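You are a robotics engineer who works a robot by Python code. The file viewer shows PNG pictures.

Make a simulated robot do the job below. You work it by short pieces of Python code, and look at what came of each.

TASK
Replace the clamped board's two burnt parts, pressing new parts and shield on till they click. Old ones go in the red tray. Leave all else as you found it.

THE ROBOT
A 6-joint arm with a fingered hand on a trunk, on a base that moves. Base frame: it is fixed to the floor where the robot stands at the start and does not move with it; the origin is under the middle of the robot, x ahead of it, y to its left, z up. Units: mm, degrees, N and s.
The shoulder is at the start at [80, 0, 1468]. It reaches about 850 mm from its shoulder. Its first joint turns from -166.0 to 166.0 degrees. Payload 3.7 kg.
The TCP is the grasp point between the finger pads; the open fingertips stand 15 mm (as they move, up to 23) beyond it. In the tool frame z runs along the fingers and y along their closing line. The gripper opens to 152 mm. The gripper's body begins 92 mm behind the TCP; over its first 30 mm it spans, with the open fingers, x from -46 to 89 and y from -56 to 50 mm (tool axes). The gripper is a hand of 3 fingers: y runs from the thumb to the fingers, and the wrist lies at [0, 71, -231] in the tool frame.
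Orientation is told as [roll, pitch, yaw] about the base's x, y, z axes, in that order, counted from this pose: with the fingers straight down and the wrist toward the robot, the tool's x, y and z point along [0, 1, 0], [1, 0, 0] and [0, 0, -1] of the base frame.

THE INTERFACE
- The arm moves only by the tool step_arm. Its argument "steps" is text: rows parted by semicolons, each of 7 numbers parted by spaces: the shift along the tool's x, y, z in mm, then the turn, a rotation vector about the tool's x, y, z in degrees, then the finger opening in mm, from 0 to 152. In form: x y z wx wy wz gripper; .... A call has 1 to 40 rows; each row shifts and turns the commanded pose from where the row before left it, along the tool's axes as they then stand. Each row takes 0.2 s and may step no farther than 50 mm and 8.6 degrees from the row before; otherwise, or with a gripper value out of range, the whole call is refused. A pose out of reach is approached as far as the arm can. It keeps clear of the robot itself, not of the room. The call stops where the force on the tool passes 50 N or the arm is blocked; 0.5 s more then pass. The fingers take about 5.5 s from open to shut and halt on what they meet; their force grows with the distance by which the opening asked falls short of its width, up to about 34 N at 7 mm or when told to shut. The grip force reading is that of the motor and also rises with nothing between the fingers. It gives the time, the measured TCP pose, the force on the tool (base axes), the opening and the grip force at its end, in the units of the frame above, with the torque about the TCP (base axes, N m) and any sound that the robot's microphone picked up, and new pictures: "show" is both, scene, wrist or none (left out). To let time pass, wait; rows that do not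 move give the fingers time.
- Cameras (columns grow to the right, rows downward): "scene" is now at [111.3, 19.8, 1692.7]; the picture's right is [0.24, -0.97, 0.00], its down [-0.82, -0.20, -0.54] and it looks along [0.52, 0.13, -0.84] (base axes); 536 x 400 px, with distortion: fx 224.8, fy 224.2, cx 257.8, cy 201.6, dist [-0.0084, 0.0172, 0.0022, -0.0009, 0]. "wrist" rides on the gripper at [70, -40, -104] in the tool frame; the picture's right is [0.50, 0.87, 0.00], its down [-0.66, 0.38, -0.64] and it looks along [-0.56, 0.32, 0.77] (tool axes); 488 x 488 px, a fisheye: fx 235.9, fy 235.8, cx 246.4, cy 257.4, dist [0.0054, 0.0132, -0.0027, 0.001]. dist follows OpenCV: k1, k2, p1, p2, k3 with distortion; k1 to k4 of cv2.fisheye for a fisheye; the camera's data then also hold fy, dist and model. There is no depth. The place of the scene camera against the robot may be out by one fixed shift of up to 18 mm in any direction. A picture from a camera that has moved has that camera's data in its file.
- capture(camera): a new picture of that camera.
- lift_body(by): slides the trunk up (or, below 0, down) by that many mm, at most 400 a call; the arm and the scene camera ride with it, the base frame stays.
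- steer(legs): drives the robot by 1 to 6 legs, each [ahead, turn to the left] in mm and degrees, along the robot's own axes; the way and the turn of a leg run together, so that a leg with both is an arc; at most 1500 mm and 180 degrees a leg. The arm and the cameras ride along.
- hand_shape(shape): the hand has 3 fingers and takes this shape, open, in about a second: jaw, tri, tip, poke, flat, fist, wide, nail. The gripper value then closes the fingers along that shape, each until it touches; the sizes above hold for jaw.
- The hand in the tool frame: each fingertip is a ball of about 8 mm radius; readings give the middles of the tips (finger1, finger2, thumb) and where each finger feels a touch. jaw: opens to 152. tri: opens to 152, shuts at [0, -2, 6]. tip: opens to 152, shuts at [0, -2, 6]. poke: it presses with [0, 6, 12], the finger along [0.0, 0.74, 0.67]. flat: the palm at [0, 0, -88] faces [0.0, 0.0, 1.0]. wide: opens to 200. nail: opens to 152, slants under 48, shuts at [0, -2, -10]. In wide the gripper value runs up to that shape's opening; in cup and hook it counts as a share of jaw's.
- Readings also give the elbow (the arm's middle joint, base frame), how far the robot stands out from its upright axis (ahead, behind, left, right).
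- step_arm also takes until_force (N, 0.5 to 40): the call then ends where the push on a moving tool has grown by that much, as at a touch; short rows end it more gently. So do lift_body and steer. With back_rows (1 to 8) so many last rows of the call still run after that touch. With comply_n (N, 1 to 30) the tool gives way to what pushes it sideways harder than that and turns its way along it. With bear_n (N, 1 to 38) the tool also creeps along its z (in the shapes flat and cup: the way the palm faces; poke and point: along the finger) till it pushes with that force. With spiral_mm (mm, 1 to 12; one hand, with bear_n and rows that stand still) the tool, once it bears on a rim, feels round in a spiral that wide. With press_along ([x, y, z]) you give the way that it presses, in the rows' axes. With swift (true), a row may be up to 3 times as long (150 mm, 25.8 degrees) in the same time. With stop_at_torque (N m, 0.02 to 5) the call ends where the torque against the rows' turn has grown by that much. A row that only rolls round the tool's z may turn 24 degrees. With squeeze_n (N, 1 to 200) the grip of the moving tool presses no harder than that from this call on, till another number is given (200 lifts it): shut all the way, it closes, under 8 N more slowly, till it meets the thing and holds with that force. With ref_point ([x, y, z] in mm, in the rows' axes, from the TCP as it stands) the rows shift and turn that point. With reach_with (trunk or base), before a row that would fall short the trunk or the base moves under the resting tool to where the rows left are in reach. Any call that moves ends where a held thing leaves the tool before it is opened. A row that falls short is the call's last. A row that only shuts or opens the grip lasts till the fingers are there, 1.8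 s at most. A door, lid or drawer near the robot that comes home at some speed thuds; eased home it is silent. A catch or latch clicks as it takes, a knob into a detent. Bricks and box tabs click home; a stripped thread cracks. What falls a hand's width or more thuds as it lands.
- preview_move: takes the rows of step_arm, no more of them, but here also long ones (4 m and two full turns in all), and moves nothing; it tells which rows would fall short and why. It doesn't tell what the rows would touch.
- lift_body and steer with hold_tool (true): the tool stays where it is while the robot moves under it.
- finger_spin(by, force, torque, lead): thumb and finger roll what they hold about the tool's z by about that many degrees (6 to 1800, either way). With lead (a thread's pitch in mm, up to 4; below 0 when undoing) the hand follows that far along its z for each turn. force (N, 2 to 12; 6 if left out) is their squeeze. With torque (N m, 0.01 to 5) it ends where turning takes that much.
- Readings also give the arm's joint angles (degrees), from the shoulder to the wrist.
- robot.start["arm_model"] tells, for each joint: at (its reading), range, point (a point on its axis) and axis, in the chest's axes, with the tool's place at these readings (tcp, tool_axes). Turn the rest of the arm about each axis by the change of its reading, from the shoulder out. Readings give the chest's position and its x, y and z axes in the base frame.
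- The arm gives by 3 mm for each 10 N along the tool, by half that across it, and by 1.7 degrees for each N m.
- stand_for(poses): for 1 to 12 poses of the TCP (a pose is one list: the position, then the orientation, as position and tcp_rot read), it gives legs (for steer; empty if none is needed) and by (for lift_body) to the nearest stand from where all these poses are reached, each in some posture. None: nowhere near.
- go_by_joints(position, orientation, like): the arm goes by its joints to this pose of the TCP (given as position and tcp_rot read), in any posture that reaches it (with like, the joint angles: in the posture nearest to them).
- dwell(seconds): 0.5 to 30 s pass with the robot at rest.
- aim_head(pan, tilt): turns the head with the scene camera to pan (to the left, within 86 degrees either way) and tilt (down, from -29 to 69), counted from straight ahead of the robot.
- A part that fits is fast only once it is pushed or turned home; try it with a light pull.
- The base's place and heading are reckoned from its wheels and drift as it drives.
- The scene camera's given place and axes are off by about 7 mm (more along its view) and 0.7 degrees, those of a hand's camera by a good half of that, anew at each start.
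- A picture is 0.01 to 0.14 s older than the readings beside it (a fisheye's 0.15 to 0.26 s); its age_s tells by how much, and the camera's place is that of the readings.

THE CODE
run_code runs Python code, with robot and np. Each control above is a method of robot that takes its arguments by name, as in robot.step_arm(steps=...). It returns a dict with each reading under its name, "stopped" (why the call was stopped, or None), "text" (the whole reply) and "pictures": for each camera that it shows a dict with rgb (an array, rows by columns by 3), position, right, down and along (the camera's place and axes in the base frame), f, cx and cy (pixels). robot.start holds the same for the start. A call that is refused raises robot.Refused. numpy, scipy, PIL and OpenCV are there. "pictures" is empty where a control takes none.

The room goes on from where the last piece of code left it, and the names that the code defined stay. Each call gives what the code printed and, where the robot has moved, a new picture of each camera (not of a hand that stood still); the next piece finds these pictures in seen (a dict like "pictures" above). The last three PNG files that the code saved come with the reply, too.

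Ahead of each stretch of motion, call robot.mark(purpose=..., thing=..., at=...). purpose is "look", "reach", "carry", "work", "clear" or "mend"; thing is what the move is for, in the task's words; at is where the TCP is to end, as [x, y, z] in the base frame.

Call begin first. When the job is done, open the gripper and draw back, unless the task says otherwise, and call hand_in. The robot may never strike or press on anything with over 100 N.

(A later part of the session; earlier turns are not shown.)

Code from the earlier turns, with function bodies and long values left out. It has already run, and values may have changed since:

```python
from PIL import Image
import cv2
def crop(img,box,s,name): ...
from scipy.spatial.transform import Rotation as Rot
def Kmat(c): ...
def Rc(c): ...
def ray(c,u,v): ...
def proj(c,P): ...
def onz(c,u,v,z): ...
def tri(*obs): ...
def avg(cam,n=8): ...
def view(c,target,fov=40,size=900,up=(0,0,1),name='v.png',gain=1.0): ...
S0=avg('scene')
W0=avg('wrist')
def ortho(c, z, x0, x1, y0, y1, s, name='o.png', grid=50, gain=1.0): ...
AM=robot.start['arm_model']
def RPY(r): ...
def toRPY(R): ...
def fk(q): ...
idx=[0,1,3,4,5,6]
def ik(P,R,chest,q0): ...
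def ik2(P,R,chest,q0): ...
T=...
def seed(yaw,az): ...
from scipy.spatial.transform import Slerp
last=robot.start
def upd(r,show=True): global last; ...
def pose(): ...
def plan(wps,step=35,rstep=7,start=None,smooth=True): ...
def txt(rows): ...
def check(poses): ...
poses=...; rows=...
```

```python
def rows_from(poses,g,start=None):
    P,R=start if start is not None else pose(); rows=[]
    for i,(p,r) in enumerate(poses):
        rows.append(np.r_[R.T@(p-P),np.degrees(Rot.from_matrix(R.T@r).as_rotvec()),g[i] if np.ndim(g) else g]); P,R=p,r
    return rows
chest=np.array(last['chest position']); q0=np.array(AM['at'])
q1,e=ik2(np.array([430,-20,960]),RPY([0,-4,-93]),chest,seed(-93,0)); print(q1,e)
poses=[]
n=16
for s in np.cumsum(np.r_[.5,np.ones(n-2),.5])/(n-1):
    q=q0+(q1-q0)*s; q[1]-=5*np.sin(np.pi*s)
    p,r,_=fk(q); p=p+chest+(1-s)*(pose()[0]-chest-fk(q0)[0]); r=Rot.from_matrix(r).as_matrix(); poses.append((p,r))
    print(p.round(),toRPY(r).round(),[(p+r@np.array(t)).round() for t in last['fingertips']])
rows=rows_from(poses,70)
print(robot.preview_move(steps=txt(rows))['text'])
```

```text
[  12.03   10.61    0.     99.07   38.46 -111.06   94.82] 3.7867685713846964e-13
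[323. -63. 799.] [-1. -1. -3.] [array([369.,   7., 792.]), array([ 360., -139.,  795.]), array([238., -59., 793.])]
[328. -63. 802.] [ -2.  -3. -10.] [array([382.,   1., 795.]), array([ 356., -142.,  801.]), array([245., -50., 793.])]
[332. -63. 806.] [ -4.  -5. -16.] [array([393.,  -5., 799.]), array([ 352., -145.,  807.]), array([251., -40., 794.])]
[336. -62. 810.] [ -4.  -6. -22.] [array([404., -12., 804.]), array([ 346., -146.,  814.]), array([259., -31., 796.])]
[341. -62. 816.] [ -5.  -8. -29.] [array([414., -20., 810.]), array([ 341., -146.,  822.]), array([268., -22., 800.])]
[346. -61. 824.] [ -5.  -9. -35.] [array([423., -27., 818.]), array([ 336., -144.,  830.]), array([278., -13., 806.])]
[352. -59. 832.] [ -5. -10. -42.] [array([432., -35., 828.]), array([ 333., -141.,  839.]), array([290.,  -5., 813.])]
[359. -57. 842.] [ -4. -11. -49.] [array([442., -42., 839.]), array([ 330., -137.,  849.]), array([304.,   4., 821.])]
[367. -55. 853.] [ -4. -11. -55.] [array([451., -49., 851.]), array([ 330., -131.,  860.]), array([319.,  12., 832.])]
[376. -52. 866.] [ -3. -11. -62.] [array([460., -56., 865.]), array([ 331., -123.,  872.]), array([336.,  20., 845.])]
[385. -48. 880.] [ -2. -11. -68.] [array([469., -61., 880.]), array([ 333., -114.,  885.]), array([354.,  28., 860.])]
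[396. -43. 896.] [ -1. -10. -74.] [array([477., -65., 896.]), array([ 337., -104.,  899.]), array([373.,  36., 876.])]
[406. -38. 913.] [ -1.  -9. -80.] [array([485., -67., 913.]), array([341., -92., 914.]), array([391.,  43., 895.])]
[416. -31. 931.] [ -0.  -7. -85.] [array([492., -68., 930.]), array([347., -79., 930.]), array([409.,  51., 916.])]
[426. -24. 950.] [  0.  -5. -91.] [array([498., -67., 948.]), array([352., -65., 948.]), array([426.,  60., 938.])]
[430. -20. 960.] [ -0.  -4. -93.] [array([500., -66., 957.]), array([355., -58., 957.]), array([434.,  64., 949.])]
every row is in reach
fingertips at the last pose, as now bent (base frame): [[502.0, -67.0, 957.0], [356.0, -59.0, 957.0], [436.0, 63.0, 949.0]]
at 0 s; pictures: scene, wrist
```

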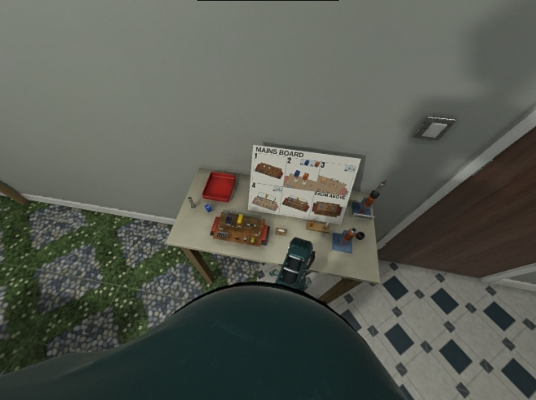

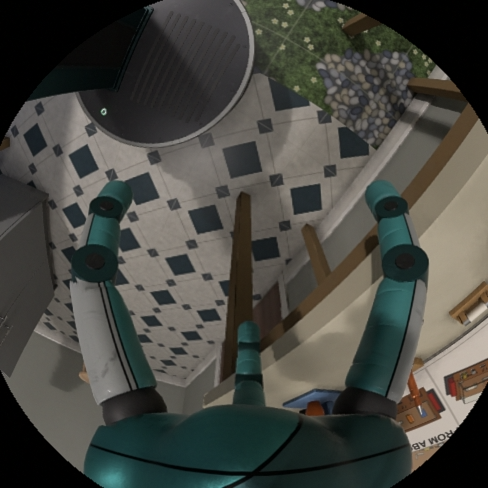

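```python
poses=[]
n=17
for s in np.cumsum(np.r_[.5,np.ones(n-2),.5])/(n-1):
    q=q0+(q1-q0)*s; b=np.sin(np.pi*s**0.8); q[1]-=20*b; q[3]+=24*b
    p,r,_=fk(q); p=p+chest+(1-s)*(pose()[0]-chest-fk(q0)[0]); r=Rot.from_matrix(r).as_matrix(); poses.append((p,r))
    print(p.round(),toRPY(r).round(),[(p+r@np.array(t)).round().tolist() for t in last['fingertips']])
rows=rows_from(poses,70)
print(np.linalg.norm(np.array(rows)[:,3:6],axis=1).max())
print(robot.preview_move(steps=txt(rows))['text'])
```

```text
[310. -61. 799.] [-1. -2. -3.] [[356.0, 10.0, 793.0], [348.0, -136.0, 796.0], [226.0, -57.0, 791.0]]
[301. -58. 806.] [-2. -6. -9.] [[355.0, 7.0, 802.0], [331.0, -137.0, 808.0], [218.0, -45.0, 793.0]]
[296. -55. 817.] [ -3.  -9. -15.] [[356.0, 3.0, 814.0], [317.0, -137.0, 821.0], [216.0, -35.0, 798.0]]
[294. -54. 828.] [ -3. -12. -21.] [[360.0, -2.0, 827.0], [305.0, -137.0, 835.0], [218.0, -25.0, 806.0]]
[294. -52. 840.] [ -3. -15. -27.] [[366.0, -8.0, 842.0], [297.0, -136.0, 848.0], [223.0, -16.0, 814.0]]
[297. -51. 852.] [ -2. -16. -34.] [[373.0, -15.0, 856.0], [290.0, -135.0, 860.0], [231.0, -7.0, 823.0]]
[303. -50. 863.] [ -1. -18. -40.] [[382.0, -22.0, 869.0], [287.0, -133.0, 870.0], [242.0, 1.0, 833.0]]
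[310. -49. 872.] [  0. -18. -47.] [[392.0, -30.0, 880.0], [286.0, -129.0, 879.0], [256.0, 8.0, 842.0]]
[320. -47. 881.] [  2. -18. -53.] [[403.0, -37.0, 891.0], [287.0, -125.0, 886.0], [273.0, 16.0, 851.0]]
[332. -46. 890.] [  3. -17. -59.] [[415.0, -44.0, 900.0], [291.0, -119.0, 893.0], [291.0, 22.0, 861.0]]
[345. -43. 898.] [  3. -16. -65.] [[428.0, -50.0, 908.0], [297.0, -113.0, 900.0], [311.0, 29.0, 871.0]]
[359. -41. 907.] [  4. -14. -71.] [[442.0, -56.0, 916.0], [305.0, -105.0, 907.0], [333.0, 35.0, 882.0]]
[375. -37. 917.] [  4. -12. -76.] [[456.0, -60.0, 924.0], [314.0, -96.0, 915.0], [355.0, 42.0, 894.0]]
[391. -33. 927.] [  3. -10. -81.] [[469.0, -64.0, 932.0], [325.0, -86.0, 924.0], [378.0, 48.0, 908.0]]
[407. -29. 939.] [  2.  -8. -86.] [[482.0, -66.0, 941.0], [337.0, -76.0, 935.0], [401.0, 54.0, 923.0]]
[422. -23. 953.] [  1.  -5. -91.] [[495.0, -67.0, 951.0], [349.0, -64.0, 949.0], [423.0, 61.0, 940.0]]
[430. -20. 960.] [ -0.  -4. -93.] [[500.0, -66.0, 957.0], [355.0, -58.0, 957.0], [434.0, 64.0, 949.0]]
7.301289251702767
every row is in reach
fingertips at the last pose, as now bent (base frame): [[502.0, -67.0, 957.0], [356.0, -59.0, 957.0], [436.0, 62.0, 949.0]]
at 0 s; pictures: scene, wrist
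```

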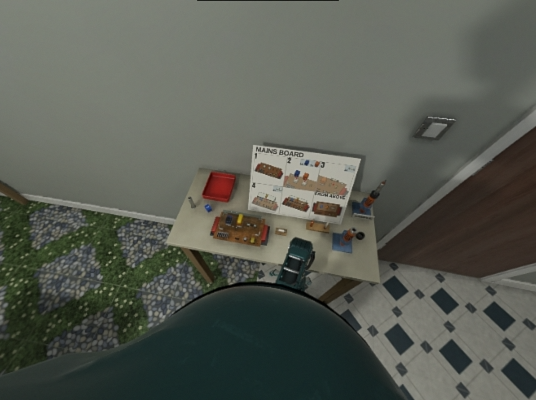

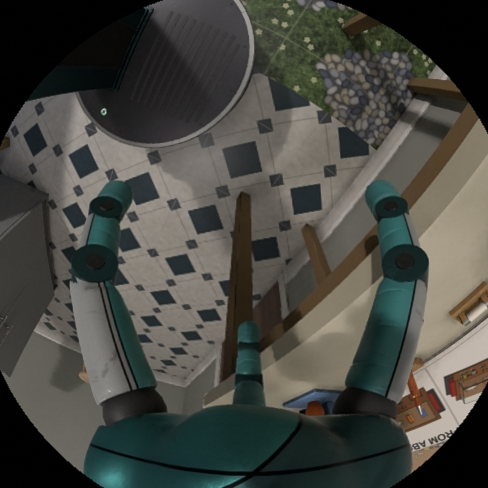

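```python
robot.mark(purpose='reach',thing='shield',at=[430,-20,960])
upd(robot.step_arm(steps=txt(rows)))
S1=avg('scene',6);W1=avg('wrist',6)
view(W1,[520,180,840],fov=80,size=1000,name='a.png');
```

```text
{'stopped': None, 'time_s': 3.9, 'position': [431.9, -20.1, 960.6], 'tcp_rot': [0.0, -3.7, -93.1], 'ft_force': [0.1, -0.5, -0.2], 'ft_torque': [-0.01, -0.01, 0.0], 'gripper_width': 67.9, 'gripper_force': 0.0}
   shape: jaw | fingertips: [[37.3, 22.2, 5.8], [-37.1, 20.7, 6.4], [-0.1, -43.2, 7.5]] | joint angles: [12.3, 10.9, 0.0, 98.9, 38.8, -111.3, 94.9] | joints allow a turn about the tool's z of: [80.0, 0.0] | chest position: [-0.4, -0.4, 1468.7]
at 4 s; pictures: scene, wrist, a.png
```

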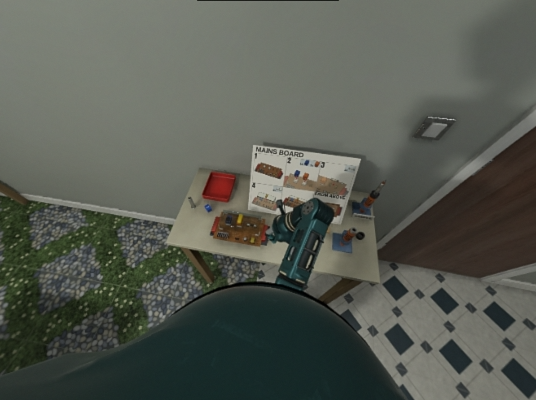

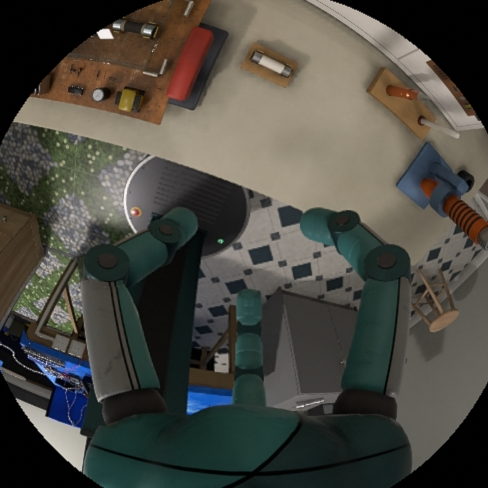

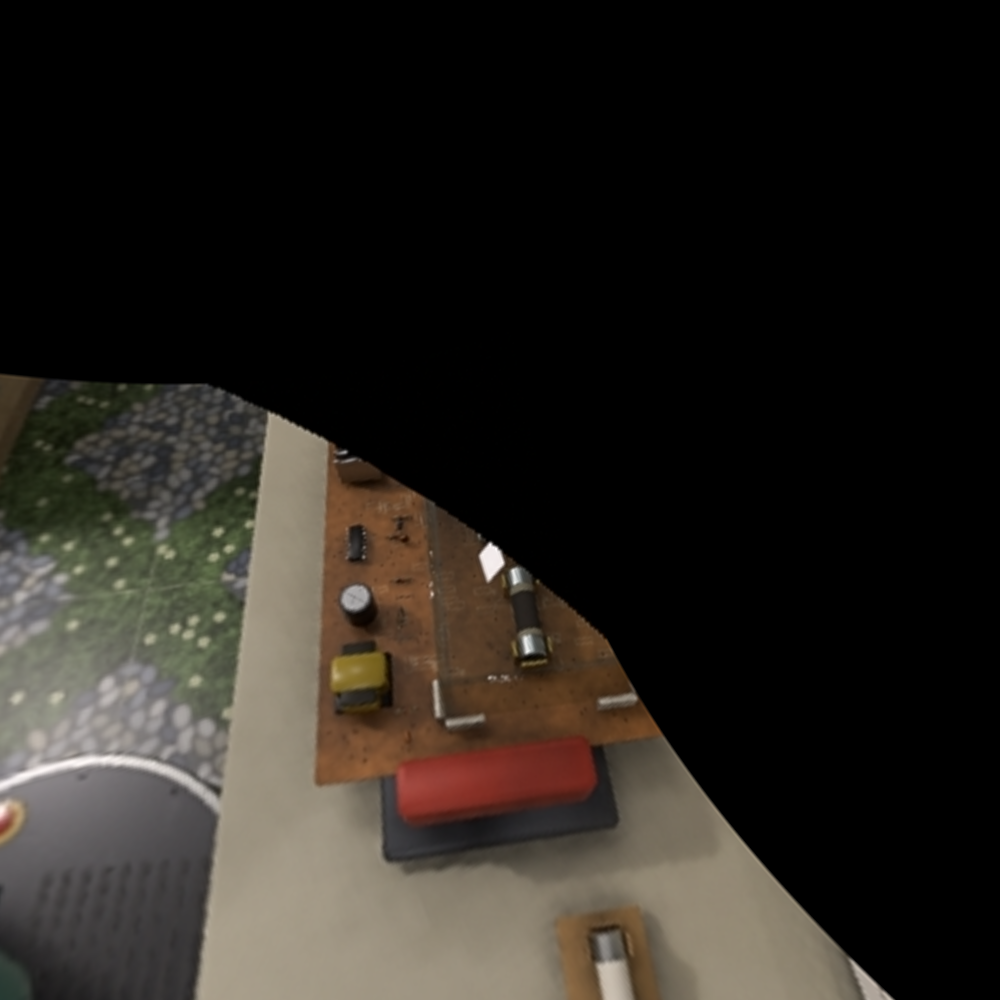

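```python
print(tri((W1,272.5,64.5),(W0,476.3,311.3)))
print(tri((W1,272.5,64.5),(S0,280.7,230.1)))
ortho(W1,800,370,660,-300,250,2.6,'a.png',gain=1.3)
print(tri((W1,396.5,186),(W0,487-692/4+.4,487-392/4+.4)))
```

```text
(array([539.5,  -1.6, 820. ]), [0.1, 0.1])
(array([533.5,  11.6, 835.6]), [12.2, 12.2])
(array([ 510. , -214.7,  809.2]), [3.4, 3.4])
at 4 s; pictures: a.png
```

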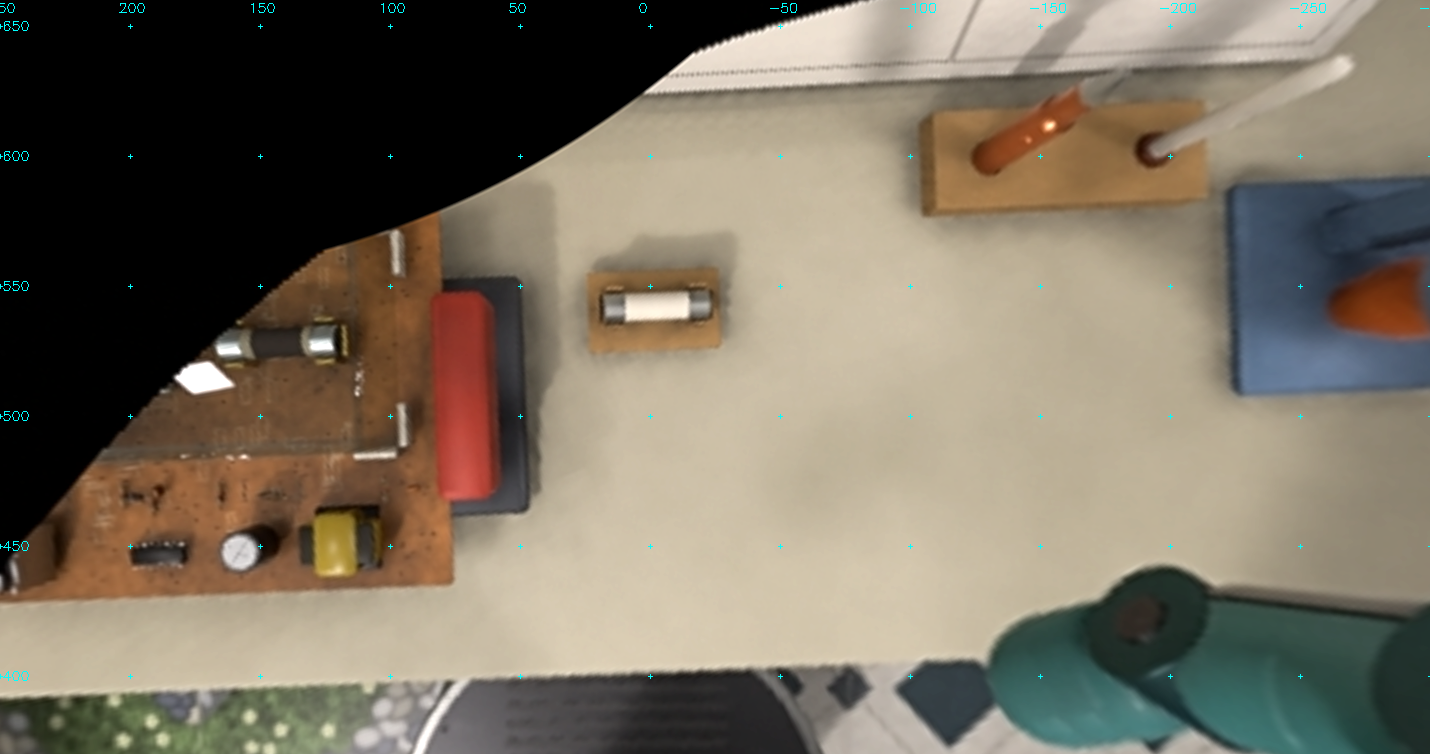

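```python
ortho(W1,0,-700,900,-700,1200,0.6,'a.png',grid=200,gain=1.6);
```

```text
at 4 s; pictures: a.png
```

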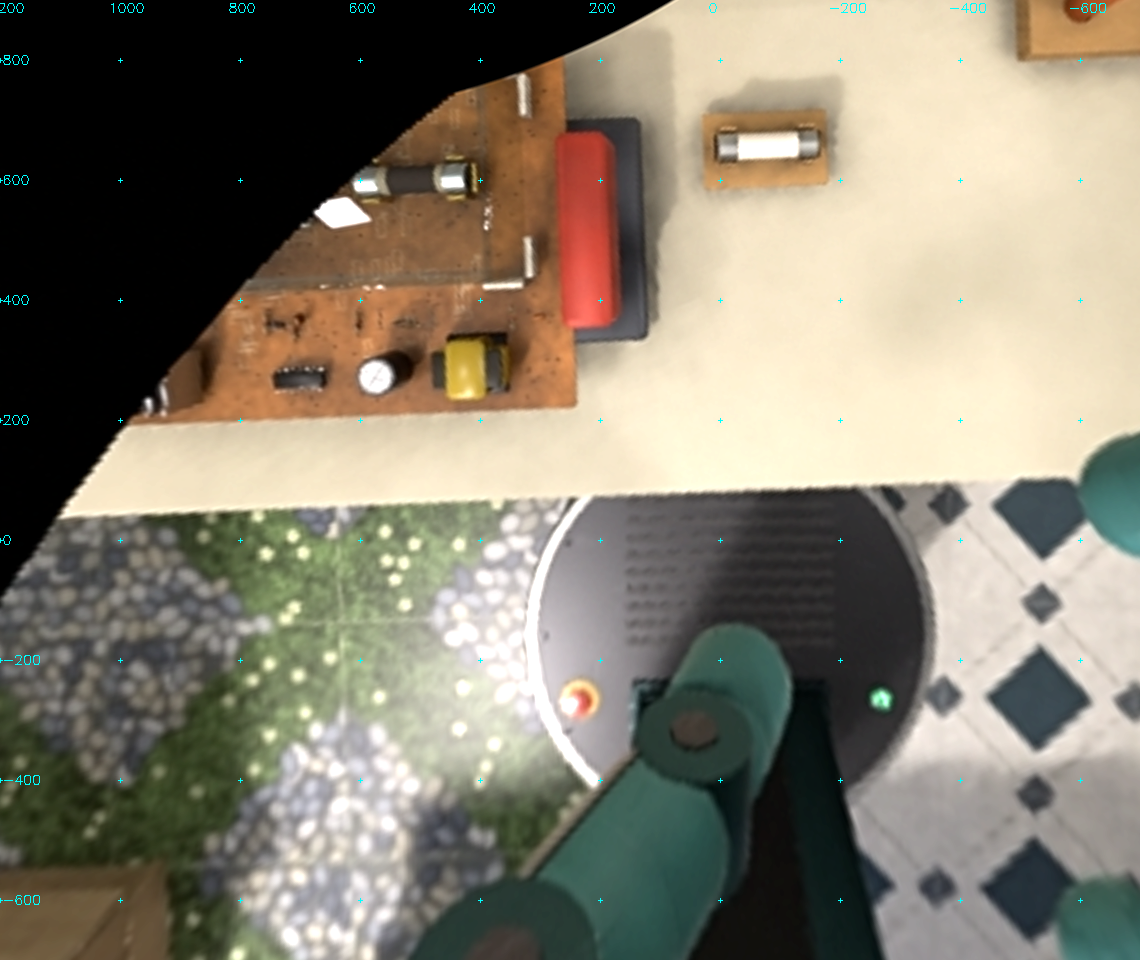

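```python
print('leg foot',onz(S0,212,281,0))
robot.mark(purpose='reach',thing='shield',at=[517,180,960])
upd(robot.steer(legs=[[20,72],[162,0],[20,-70]]))
print(last['robot x, y, heading'])
S2=avg('scene',8);W2=avg('wrist',8)
ortho(W2,830,400,700,-50,480,2.8,'a.png',gain=1.3)
crop(S2['rgb'],(200,140,440,320),5,'b.png')
```

```text
leg foot [416.64 437.51   0.  ]
{'stopped': None, 'time_s': 11.7, 'position': [515.4, 166.5, 960.4], 'tcp_rot': [0.1, -3.7, -91.2], 'ft_force': [-0.2, -0.4, -0.1], 'ft_torque': [-0.03, -0.01, 0.02], 'gripper_width': 67.9, 'gripper_force': 0.0}
   shape: jaw | fingertips: [[37.3, 22.2, 5.8], [-37.1, 20.7, 6.4], [-0.1, -43.2, 7.5]] | joint angles: [12.3, 10.9, 0.0, 98.8, 38.8, -111.2, 94.7] | chest position: [83.8, 173.6, 1467.3]
[80.6, 173.7, 1.9]
at 12 s; pictures: scene, wrist, a.png, b.png
```

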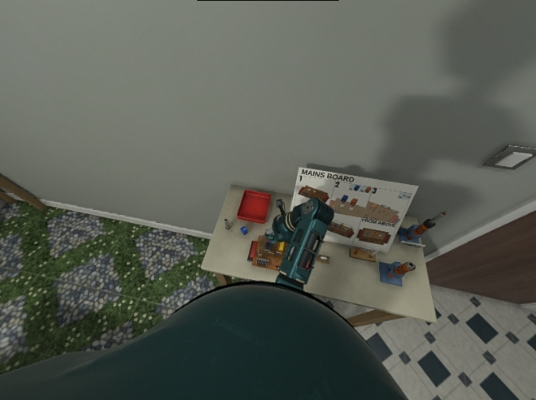

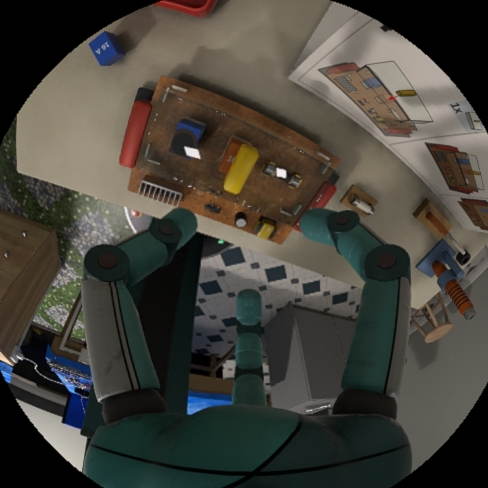

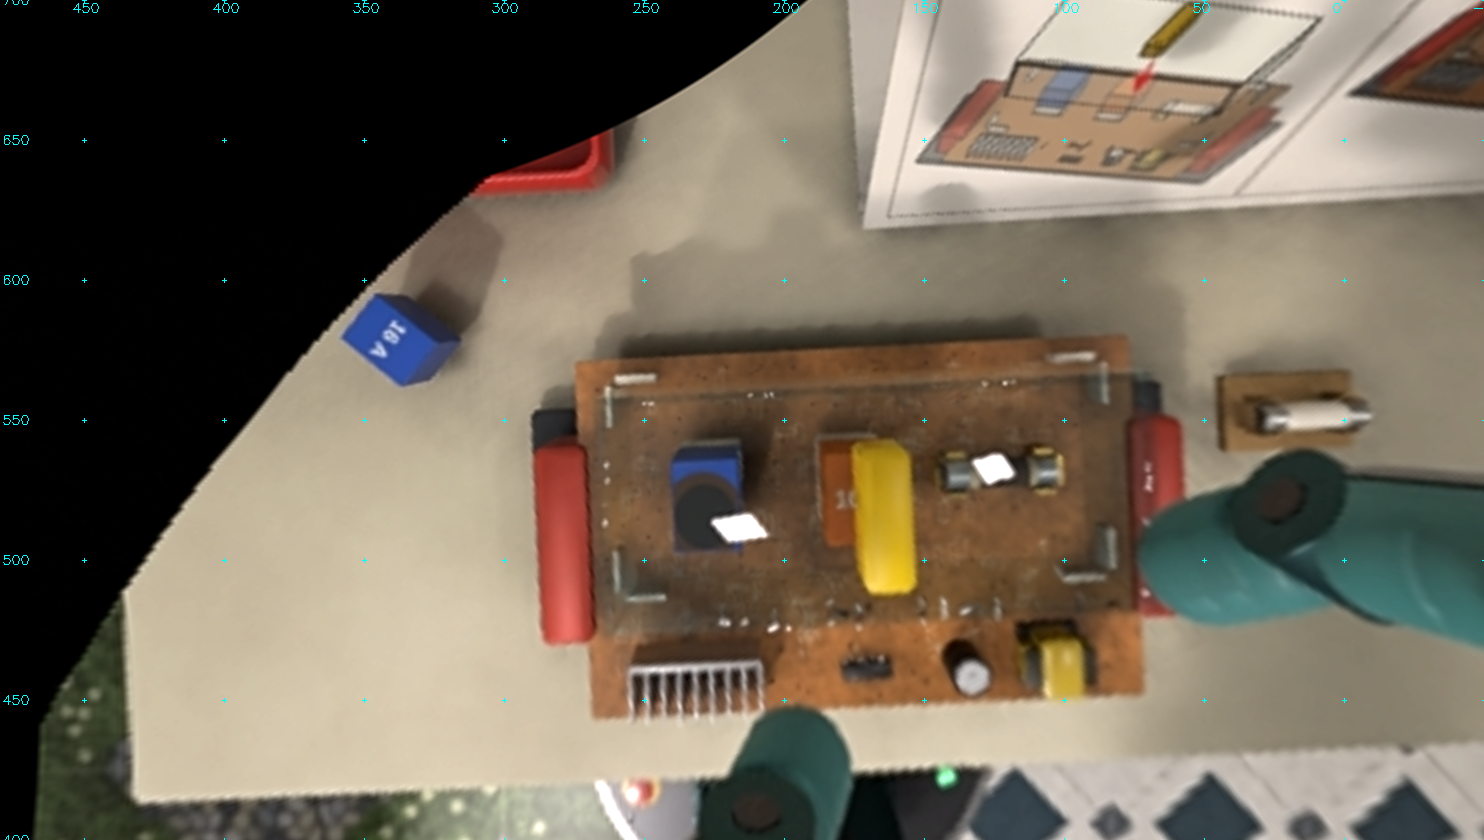

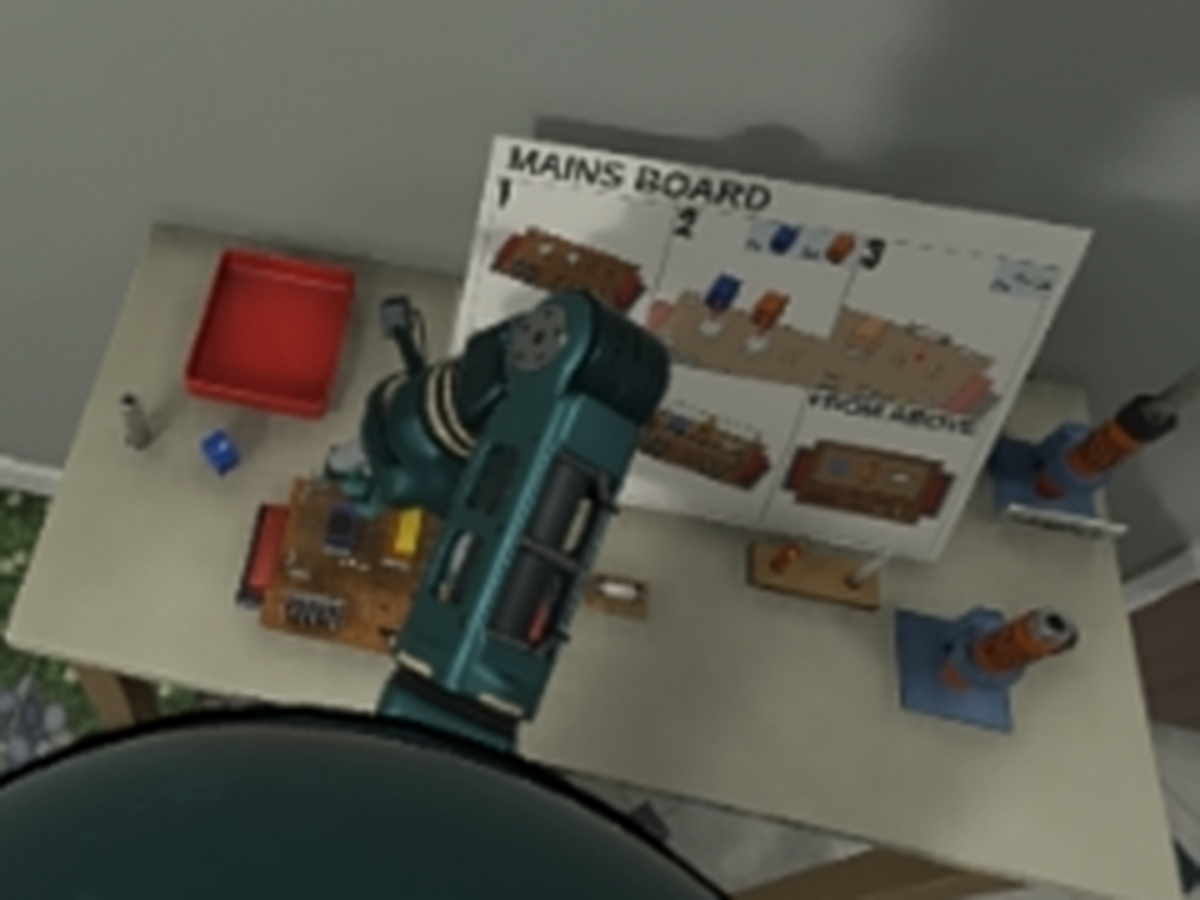

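```python
def ob(c,z,x,y): u,v=proj(c,[x,y,z]); return (c,u,v)
for n,a,b in [('corner',(435.8,75.8),(452.5,71.4)),('cap',(448.1,157.7),(458.6,133.2)),('fuse',(528,142.3),(532.1,122.9)),('spare',(542.7,-2.3),(551.8,10.7)),('guide',(660-253/2.6,250-398/2.6),(700-383/2.8,480-1104/2.8)),('plate',(660-277/2.6,250-520/2.6),(700-380/2.8,480-1159/2.8)),('cradle',(660-270/2.6,250-589/2.6),(700-375/2.8,480-1224/2.8))]:
    print(n,tri(ob(W1,800,*a),ob(W2,830,*b)))
print(W2['position'])
ortho(W2,825,430,600,50,300,6,'a.png',grid=20,gain=1.4);
```

```text
corner (array([446. ,  69.1, 825.3]), [3.6, 3.6])
cap (array([459.3, 136.5, 837.5]), [3.2, 3.2])
fuse (array([528.9, 125.4, 833. ]), [4.2, 4.2])
spare (array([545.1,  -2.8, 812. ]), [4.4, 4.4])
guide (array([559.7,  87.2, 829.7]), [3.8, 3.8])
plate (array([557.5,  48.6, 799.5]), [4.1, 4.1])
cradle (array([559.9,  22.1, 799.2]), [3.7, 3.7])
[ 587.3  212.  1060.6]
at 12 s; pictures: a.png
```

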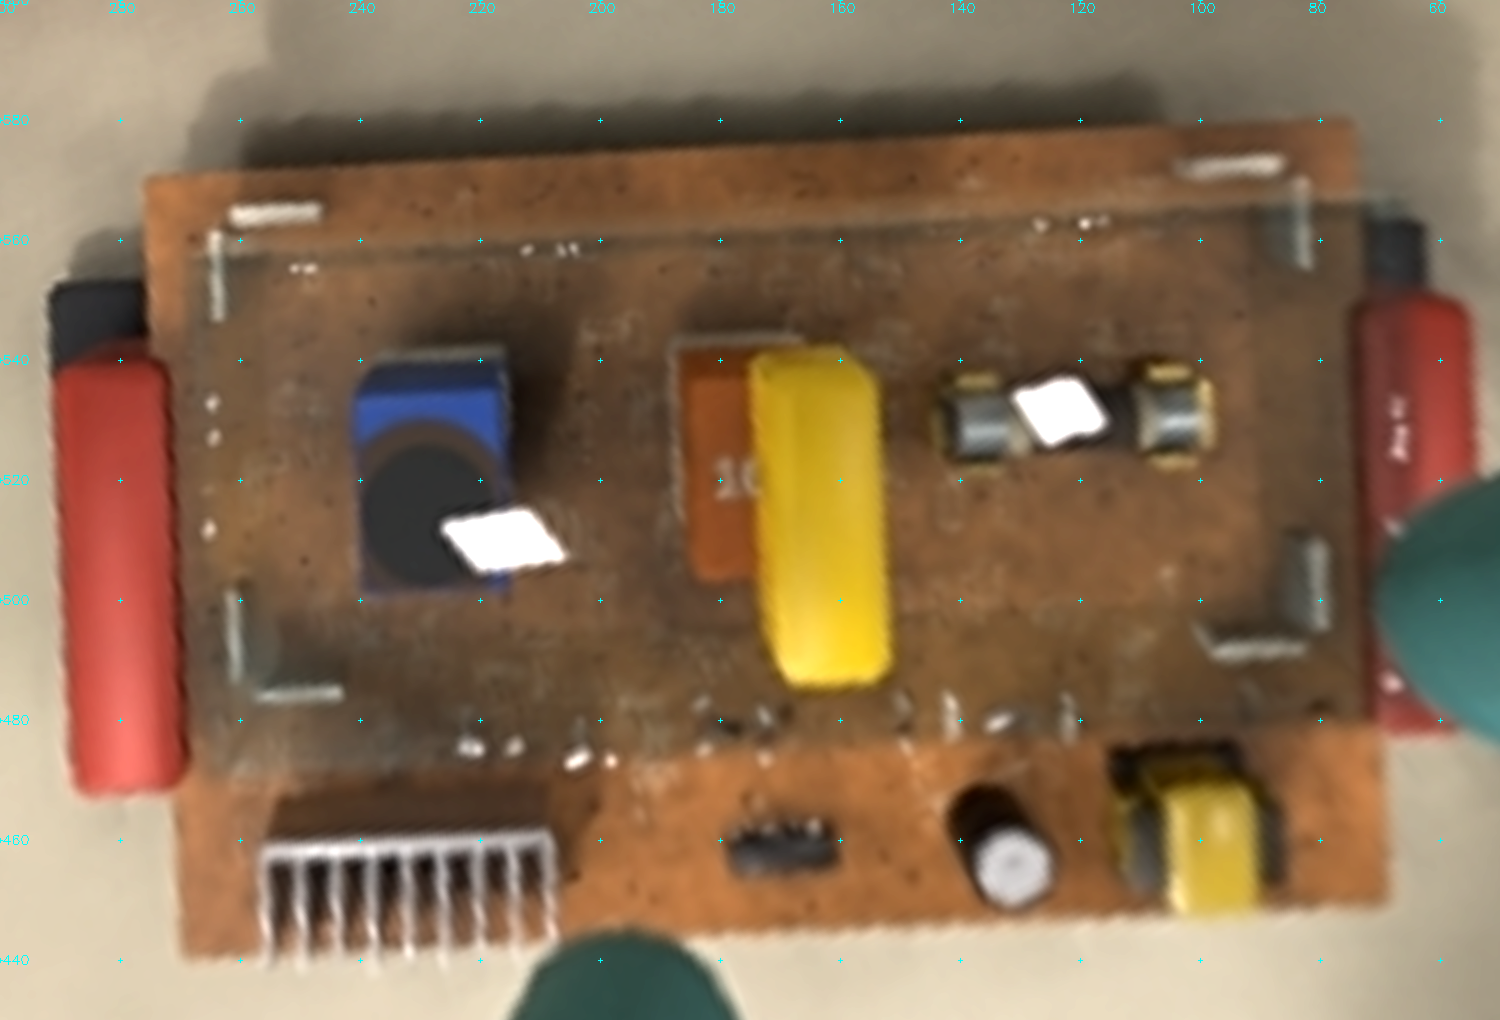

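```python
T=[([530,168,872],-87),([530,168,925],-87),([480,0,925],-92),([470,-115,850],-87),([470,-115,900],-87),([470,-115,850],-100),([528,228,845],-87),([528,228,845],-150),([580,335,820],-87),([580,335,820],-50),([580,335,820],-130),([680,310,820],-120),([670,300,820],-140),([530,125,835],-177),([530,125,900],-177),([545,0,820],-177)]
for cz in (1440,1420,1400):
    chest=np.array([83.8,173.6,cz]); print(chest)
    Rz=Rot.from_euler('z',-1.9,degrees=True).as_matrix()
    for P,yaw in T:
        Pl=Rz@(np.array(P)-chest); az=np.degrees(np.arctan2(Pl[1],Pl[0]-80))
        q,e=ik2(Pl,RPY([0,0,yaw-1.9]),np.zeros(3),seed(yaw,az)); print('    ',P,yaw,q[idx].round(),round(e))
```

```text
[  83.8  173.6 1440. ]
     [530, 168, 872] -87 [  14.   14.   81.   40. -103.   81.] 0
     [530, 168, 925] -87 [  14.   14.   92.   42. -112.   89.] 0
     [480, 0, 925] -92 [  39.   15.   88.   37. -115.   71.] 32
     [470, -115, 850] -87 [  51.   38.   35.   24. -105.   37.] 0
     [470, -115, 900] -87 [  51.   37.   47.   26. -115.   43.] 12
     [470, -115, 850] -100 [  53.   34.   42.   30. -103.   49.] 0
     [528, 228, 845] -87 [  5.  12.  77.  40. -93.  85.] 0
     [528, 228, 845] -150 [ -1.   1.  92.  20. -57. 148.] 0
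     [580, 335, 820] -87 [-10.  27.  48.  42. -73.  87.] 0
     [580, 335, 820] -50 [-11.  45.  13.  35. -80.  50.] 4
     [580, 335, 820] -130 [-14.  17.  65.  28. -50. 134.] 0
     [680, 310, 820] -120 [ -7.  45.  13.  50. -40.  95.] 13
     [670, 300, 820] -140 [ -8.  37.  29.  34. -35. 127.] 0
     [530, 125, 835] -177 [ 12.   1.  90.  11. -52. 163.] 0
     [530, 125, 900] -177 [ 12.   1. 104.  10. -66. 166.] 0
     [545, 0, 820] -177 [ 32.  12.  73.  26. -52. 136.] 0
[  83.8  173.6 1420. ]
     [530, 168, 872] -87 [  14.   14.   85.   40. -106.   84.] 0
     [530, 168, 925] -87 [  14.   15.   95.   43. -115.   92.] 0
     [480, 0, 925] -92 [  38.   13.   93.   38. -115.   74.] 44
     [470, -115, 850] -87 [  51.   35.   45.   25. -112.   40.] 0
     [470, -115, 900] -87 [  51.   41.   39.   26. -115.   43.] 25
     [470, -115, 850] -100 [  53.   32.   51.   31. -109.   52.] 0
     [528, 228, 845] -87 [  5.  12.  82.  40. -97.  88.] 0
     [528, 228, 845] -150 [ -1.   1.  96.  19. -61. 149.] 0
     [580, 335, 820] -87 [-10.  25.  56.  41. -78.  91.] 0
     [580, 335, 820] -50 [-11.  39.  31.  35. -90.  56.] 0
     [580, 335, 820] -130 [-14.  16.  71.  26. -55. 137.] 0
     [680, 310, 820] -120 [ -7.  47.  13.  47. -43.  98.] 3
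     [670, 300, 820] -140 [ -8.  33.  42.  29. -42. 134.] 0
     [530, 125, 835] -177 [ 12.   0.  94.  10. -56. 164.] 0
     [530, 125, 900] -177 [ 12.   1. 108.   9. -70. 166.] 0
     [545, 0, 820] -177 [ 32.  11.  78.  25. -56. 139.] 0
[  83.8  173.6 1400. ]
     [530, 168, 872] -87 [  14.   14.   89.   41. -110.   87.] 0
     [530, 168, 925] -87 [  14.   14.   99.   44. -115.   95.] 10
     [480, 0, 925] -92 [  38.   12.   97.   39. -115.   77.] 55
     [470, -115, 850] -87 [  51.   35.   49.   26. -115.   42.] 5
     [470, -115, 900] -87 [  51.   48.   29.   26. -115.   42.] 36
     [470, -115, 850] -100 [  53.   31.   57.   32. -113.   55.] 0
     [528, 228, 845] -87 [   5.   12.   86.   40. -100.   91.] 0
     [528, 228, 845] -150 [ -1.   1. 100.  19. -66. 151.] 0
     [580, 335, 820] -87 [-10.  24.  62.  40. -82.  94.] 0
     [580, 335, 820] -50 [-11.  35.  42.  35. -97.  61.] 0
     [580, 335, 820] -130 [-14.  15.  76.  25. -59. 139.] 0
     [680, 310, 820] -120 [ -7.  40.  33.  39. -52. 110.] 0
     [670, 300, 820] -140 [ -8.  31.  50.  26. -48. 138.] 0
     [530, 125, 835] -177 [ 12.   0.  99.  10. -60. 165.] 0
     [530, 125, 900] -177 [ 12.   2. 111.   9. -74. 167.] 0
     [545, 0, 820] -177 [ 32.  10.  83.  24. -60. 141.] 0
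at 12 s; pictures: none, as the robot has not moved
```

```python
def check(poses,all=False):
    q=last['joint angles']; Rz=Rot.from_euler('z',-last['robot x, y, heading'][2],degrees=True).as_matrix(); bad=0
    for p,r in poses:
        q,e=ik2(Rz@(p-np.array(last['chest position'])),Rz@r,np.zeros(3),q)
        if all or e>0.5: print(p.round(),toRPY(r).round(),q[idx].round(),round(e))
        bad+=e>0.5
    return bad
def go(wps,step=35,rstep=7,smooth=True,**kw):
    rows,poses=plan(wps,step,rstep,smooth=smooth)
    if check(poses): raise RuntimeError('out of reach; nothing moved')
    return upd(robot.step_arm(steps=txt(rows),**kw))
YB=2.8
robot.mark(purpose='reach',thing='shield',at=[530,168,872])
upd(robot.lift_body(by=-27))
W3=avg('wrist',6)
go([([530,167.6,902],[0,0,YB-90],50)],step=15)
W4=avg('wrist',6)
ortho(W4,825,430,600,50,300,6,'a.png',grid=20,gain=1.4);print(W4['position'])
```

```text
{'stopped': None, 'time_s': 12.5, 'position': [516.6, 166.5, 932.4], 'tcp_rot': [0.0, -3.7, -91.2], 'ft_force': [0.6, -0.3, 0.4], 'ft_torque': [0.0, 0.0, -0.01], 'gripper_width': 67.9, 'gripper_force': 0.0}
   shape: jaw | fingertips: [[37.3, 22.2, 5.8], [-37.1, 20.7, 6.4], [-0.1, -43.2, 7.5]] | joint angles: [12.3, 10.9, 0.0, 99.0, 38.8, -111.4, 94.9] | chest position: [83.3, 172.0, 1440.6]
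{'stopped': None, 'time_s': 13.7, 'position': [528.7, 167.3, 903.6], 'tcp_rot': [0.0, -0.3, -87.0], 'ft_force': [-0.1, 0.4, 0.4], 'ft_torque': [0.0, 0.01, 0.0], 'gripper_width': 48.3, 'gripper_force': 0.1}
   shape: jaw | fingertips: [[28.3, 16.6, 5.6], [-27.7, 15.5, 5.8], [-0.2, -33.2, 5.9]] | joint angles: [13.8, 13.5, 0.0, 88.0, 40.6, -108.3, 86.1] | joints allow a turn about the tool's z of: [80.0, -10.0] | chest position: [82.6, 173.3, 1440.8]
[ 597.8  211.4 1006.9]
at 14 s; pictures: scene, wrist, a.png
```

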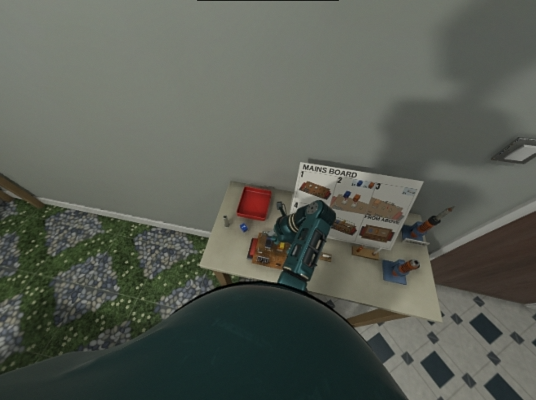

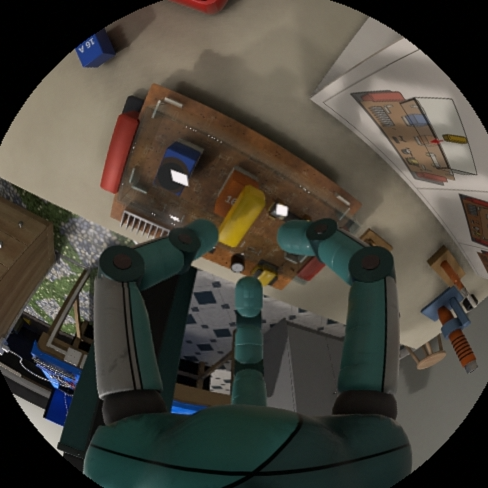

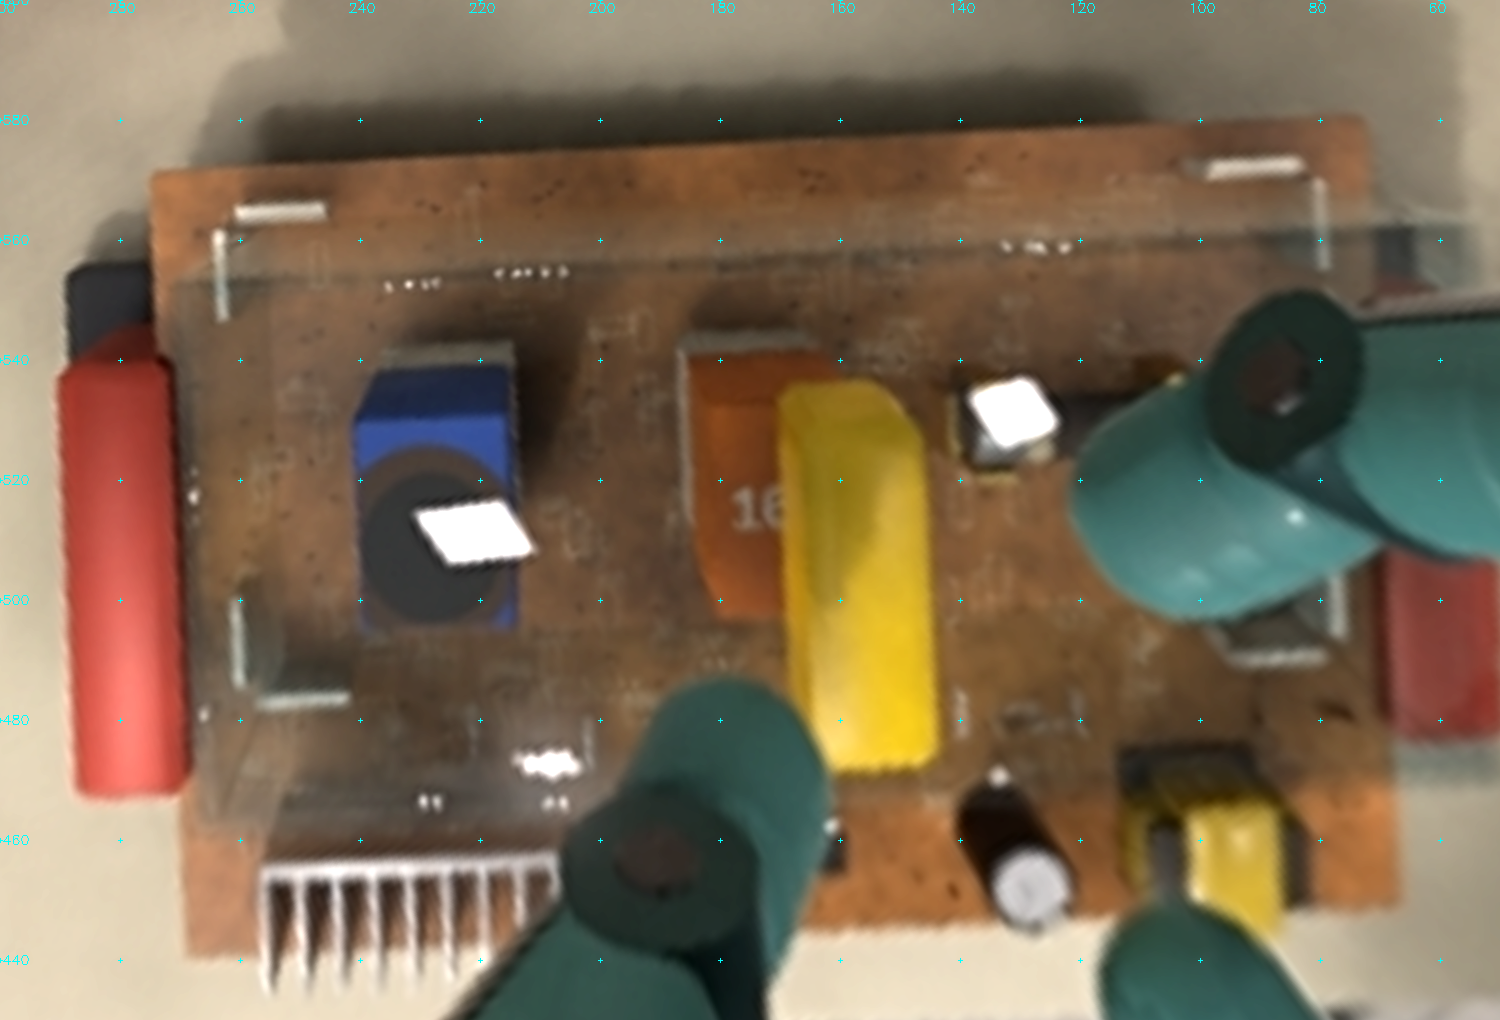

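```python
def o6(c,u,v): return ob(c,825,600-v/6,300-u/6)
for n,a,b in [('h near',(835,688),(880,771)),('h far base',(797,348),(830,381)),('h far top R',(879,372),(922,430)),('relay TL',(357,395),(357,420)),('relay TR',(507,388),(511,414)),('relay NL',(365,594),(364,630)),('cap',(1015,866),(1033,887)),('corner FL',(146,177),(152,172)),('corner FR',(1353,118),(1367,116)),('corner NR',(1390,903),(1402,906)),('corner NL',(183,960),(188,958)),('guide FL',(276,213),(281,211)),('guide NL',(298,693),(303,699)),('guide NR',(1257,648),(1277,657))]:
    print(n,tri(o6(W2,*a),o6(W4,*b)))
def tipview(c,name='b.png',fov=50,size=1000,extra=(),gain=1.5,r=8):
    P,R=pose(); v=view(c,P+R@[0,0,6],fov=fov,size=size,up=-R[:,2],name=None,gain=gain); im=v['rgb'].copy()
    for t in last['fingertips']:
        Q=P+R@np.array(t); u=proj(v,Q); cv2.circle(im,tuple(u.round().astype(int)),int(v['f']*r/np.linalg.norm(Q-c['position'])),(255,255,0),1)
    for Q in extra: cv2.drawMarker(im,tuple(proj(v,Q).round().astype(int)),(255,0,255),cv2.MARKER_CROSS,9,1)
    Image.fromarray(im).save(name); return v
v=tipview(W4)
```

```text
h near (array([509.7, 171.9, 880.4]), [1.0, 1.0])
h far base (array([551.1, 174.8, 869.7]), [1.0, 1.0])
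h far top R (array([550.5, 167.7, 883.5]), [0.4, 0.4])
relay TL (array([540. , 236.8, 851.6]), [0.5, 0.5])
relay TR (array([541.8, 214.7, 854.4]), [0.4, 0.4])
relay NL (array([511.7, 235.3, 854.4]), [0.5, 0.5])
cap (array([465. , 135.9, 841.4]), [0.6, 0.6])
corner FL (array([569.6, 278.9, 812.9]), [0.0, 0.0])
corner FR (array([581.1,  80.2, 835.2]), [0.5, 0.5])
corner NR (array([452.8,  70.9, 830.1]), [0.6, 0.6])
corner NL (array([438.6, 269.7, 822.9]), [0.4, 0.4])
guide FL (array([563.7, 255. , 817.9]), [0.3, 0.3])
guide NL (array([486.2, 249.2, 829.1]), [0.5, 0.5])
guide NR (array([497.7,  96.6, 837.9]), [0.7, 0.7])
at 14 s; pictures: b.png
```

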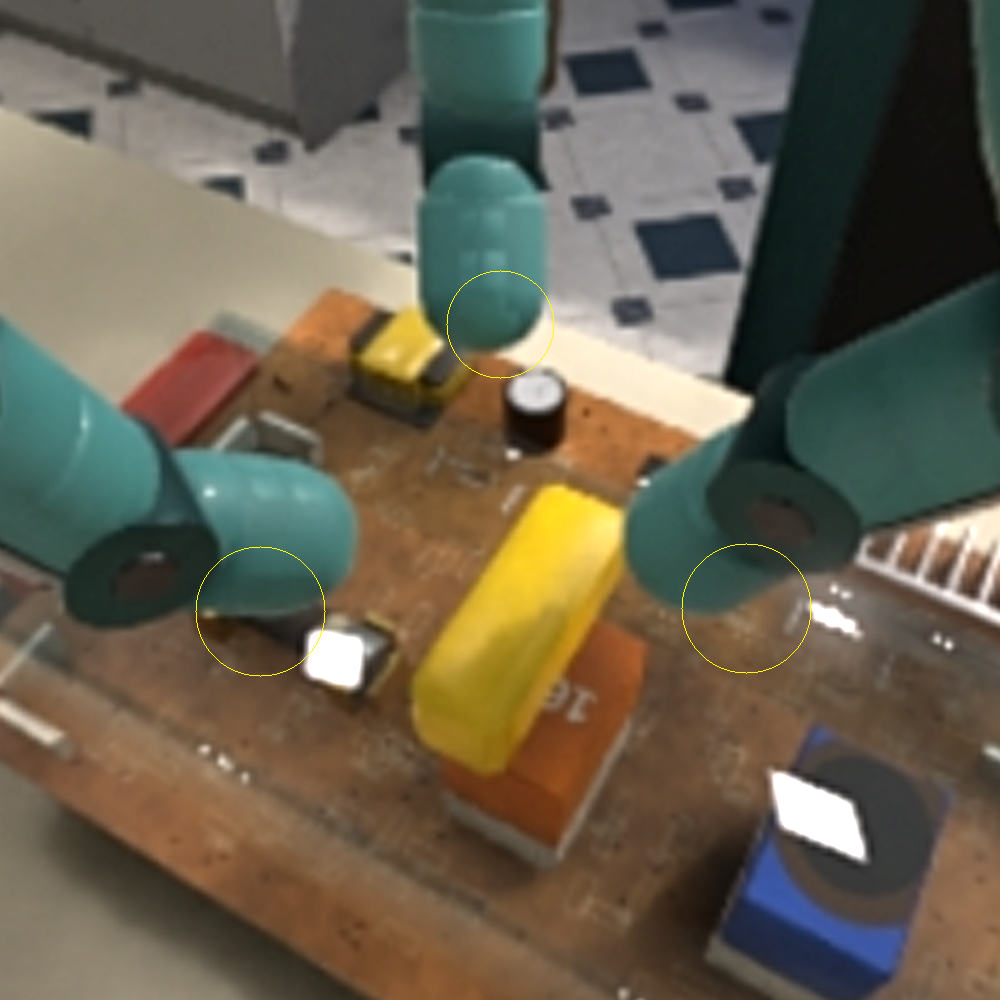

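```python
def toolcam(c,P,R):
    d=dict(c); d['position']=R.T@(c['position']-P)
    for k in('right','down','along'): d[k]=R.T@c[k]
    return d
TC=toolcam(W4,*pose()); print({k:TC[k] for k in('position','right','down','along')})
ims=[]
for W,tips in ((W0,robot.start['fingertips']),(W2,[[37.3, 22.2, 5.8], [-37.1, 20.7, 6.4], [-0.1, -43.2, 7.5]]),(W4,last['fingertips'])):
    s=4; im=cv2.resize(np.clip(W['rgb'][165:345,60:440]*1.5,0,255).astype(np.uint8),None,fx=s,fy=s,interpolation=cv2.INTER_CUBIC)
    for t in tips:
        u=(proj(TC,t)-[60,165]+.5)*s-.5; cv2.circle(im,tuple(u.round().astype(int)),int(s*236*8/np.linalg.norm(t-TC['position'])),(255,255,0),1)
    ims.append(im)
Image.fromarray(ims[0]).save('a.png');Image.fromarray(ims[1]).save('b.png');Image.fromarray(ims[2]).save('c.png')
```

```text
{'position': array([  71.31,  -39.88, -103.51]), 'right': array([0.5 , 0.87, 0.  ]), 'down': array([-0.66,  0.38, -0.64]), 'along': array([-0.56,  0.32,  0.76])}
at 14 s; pictures: a.png, b.png, c.png
```

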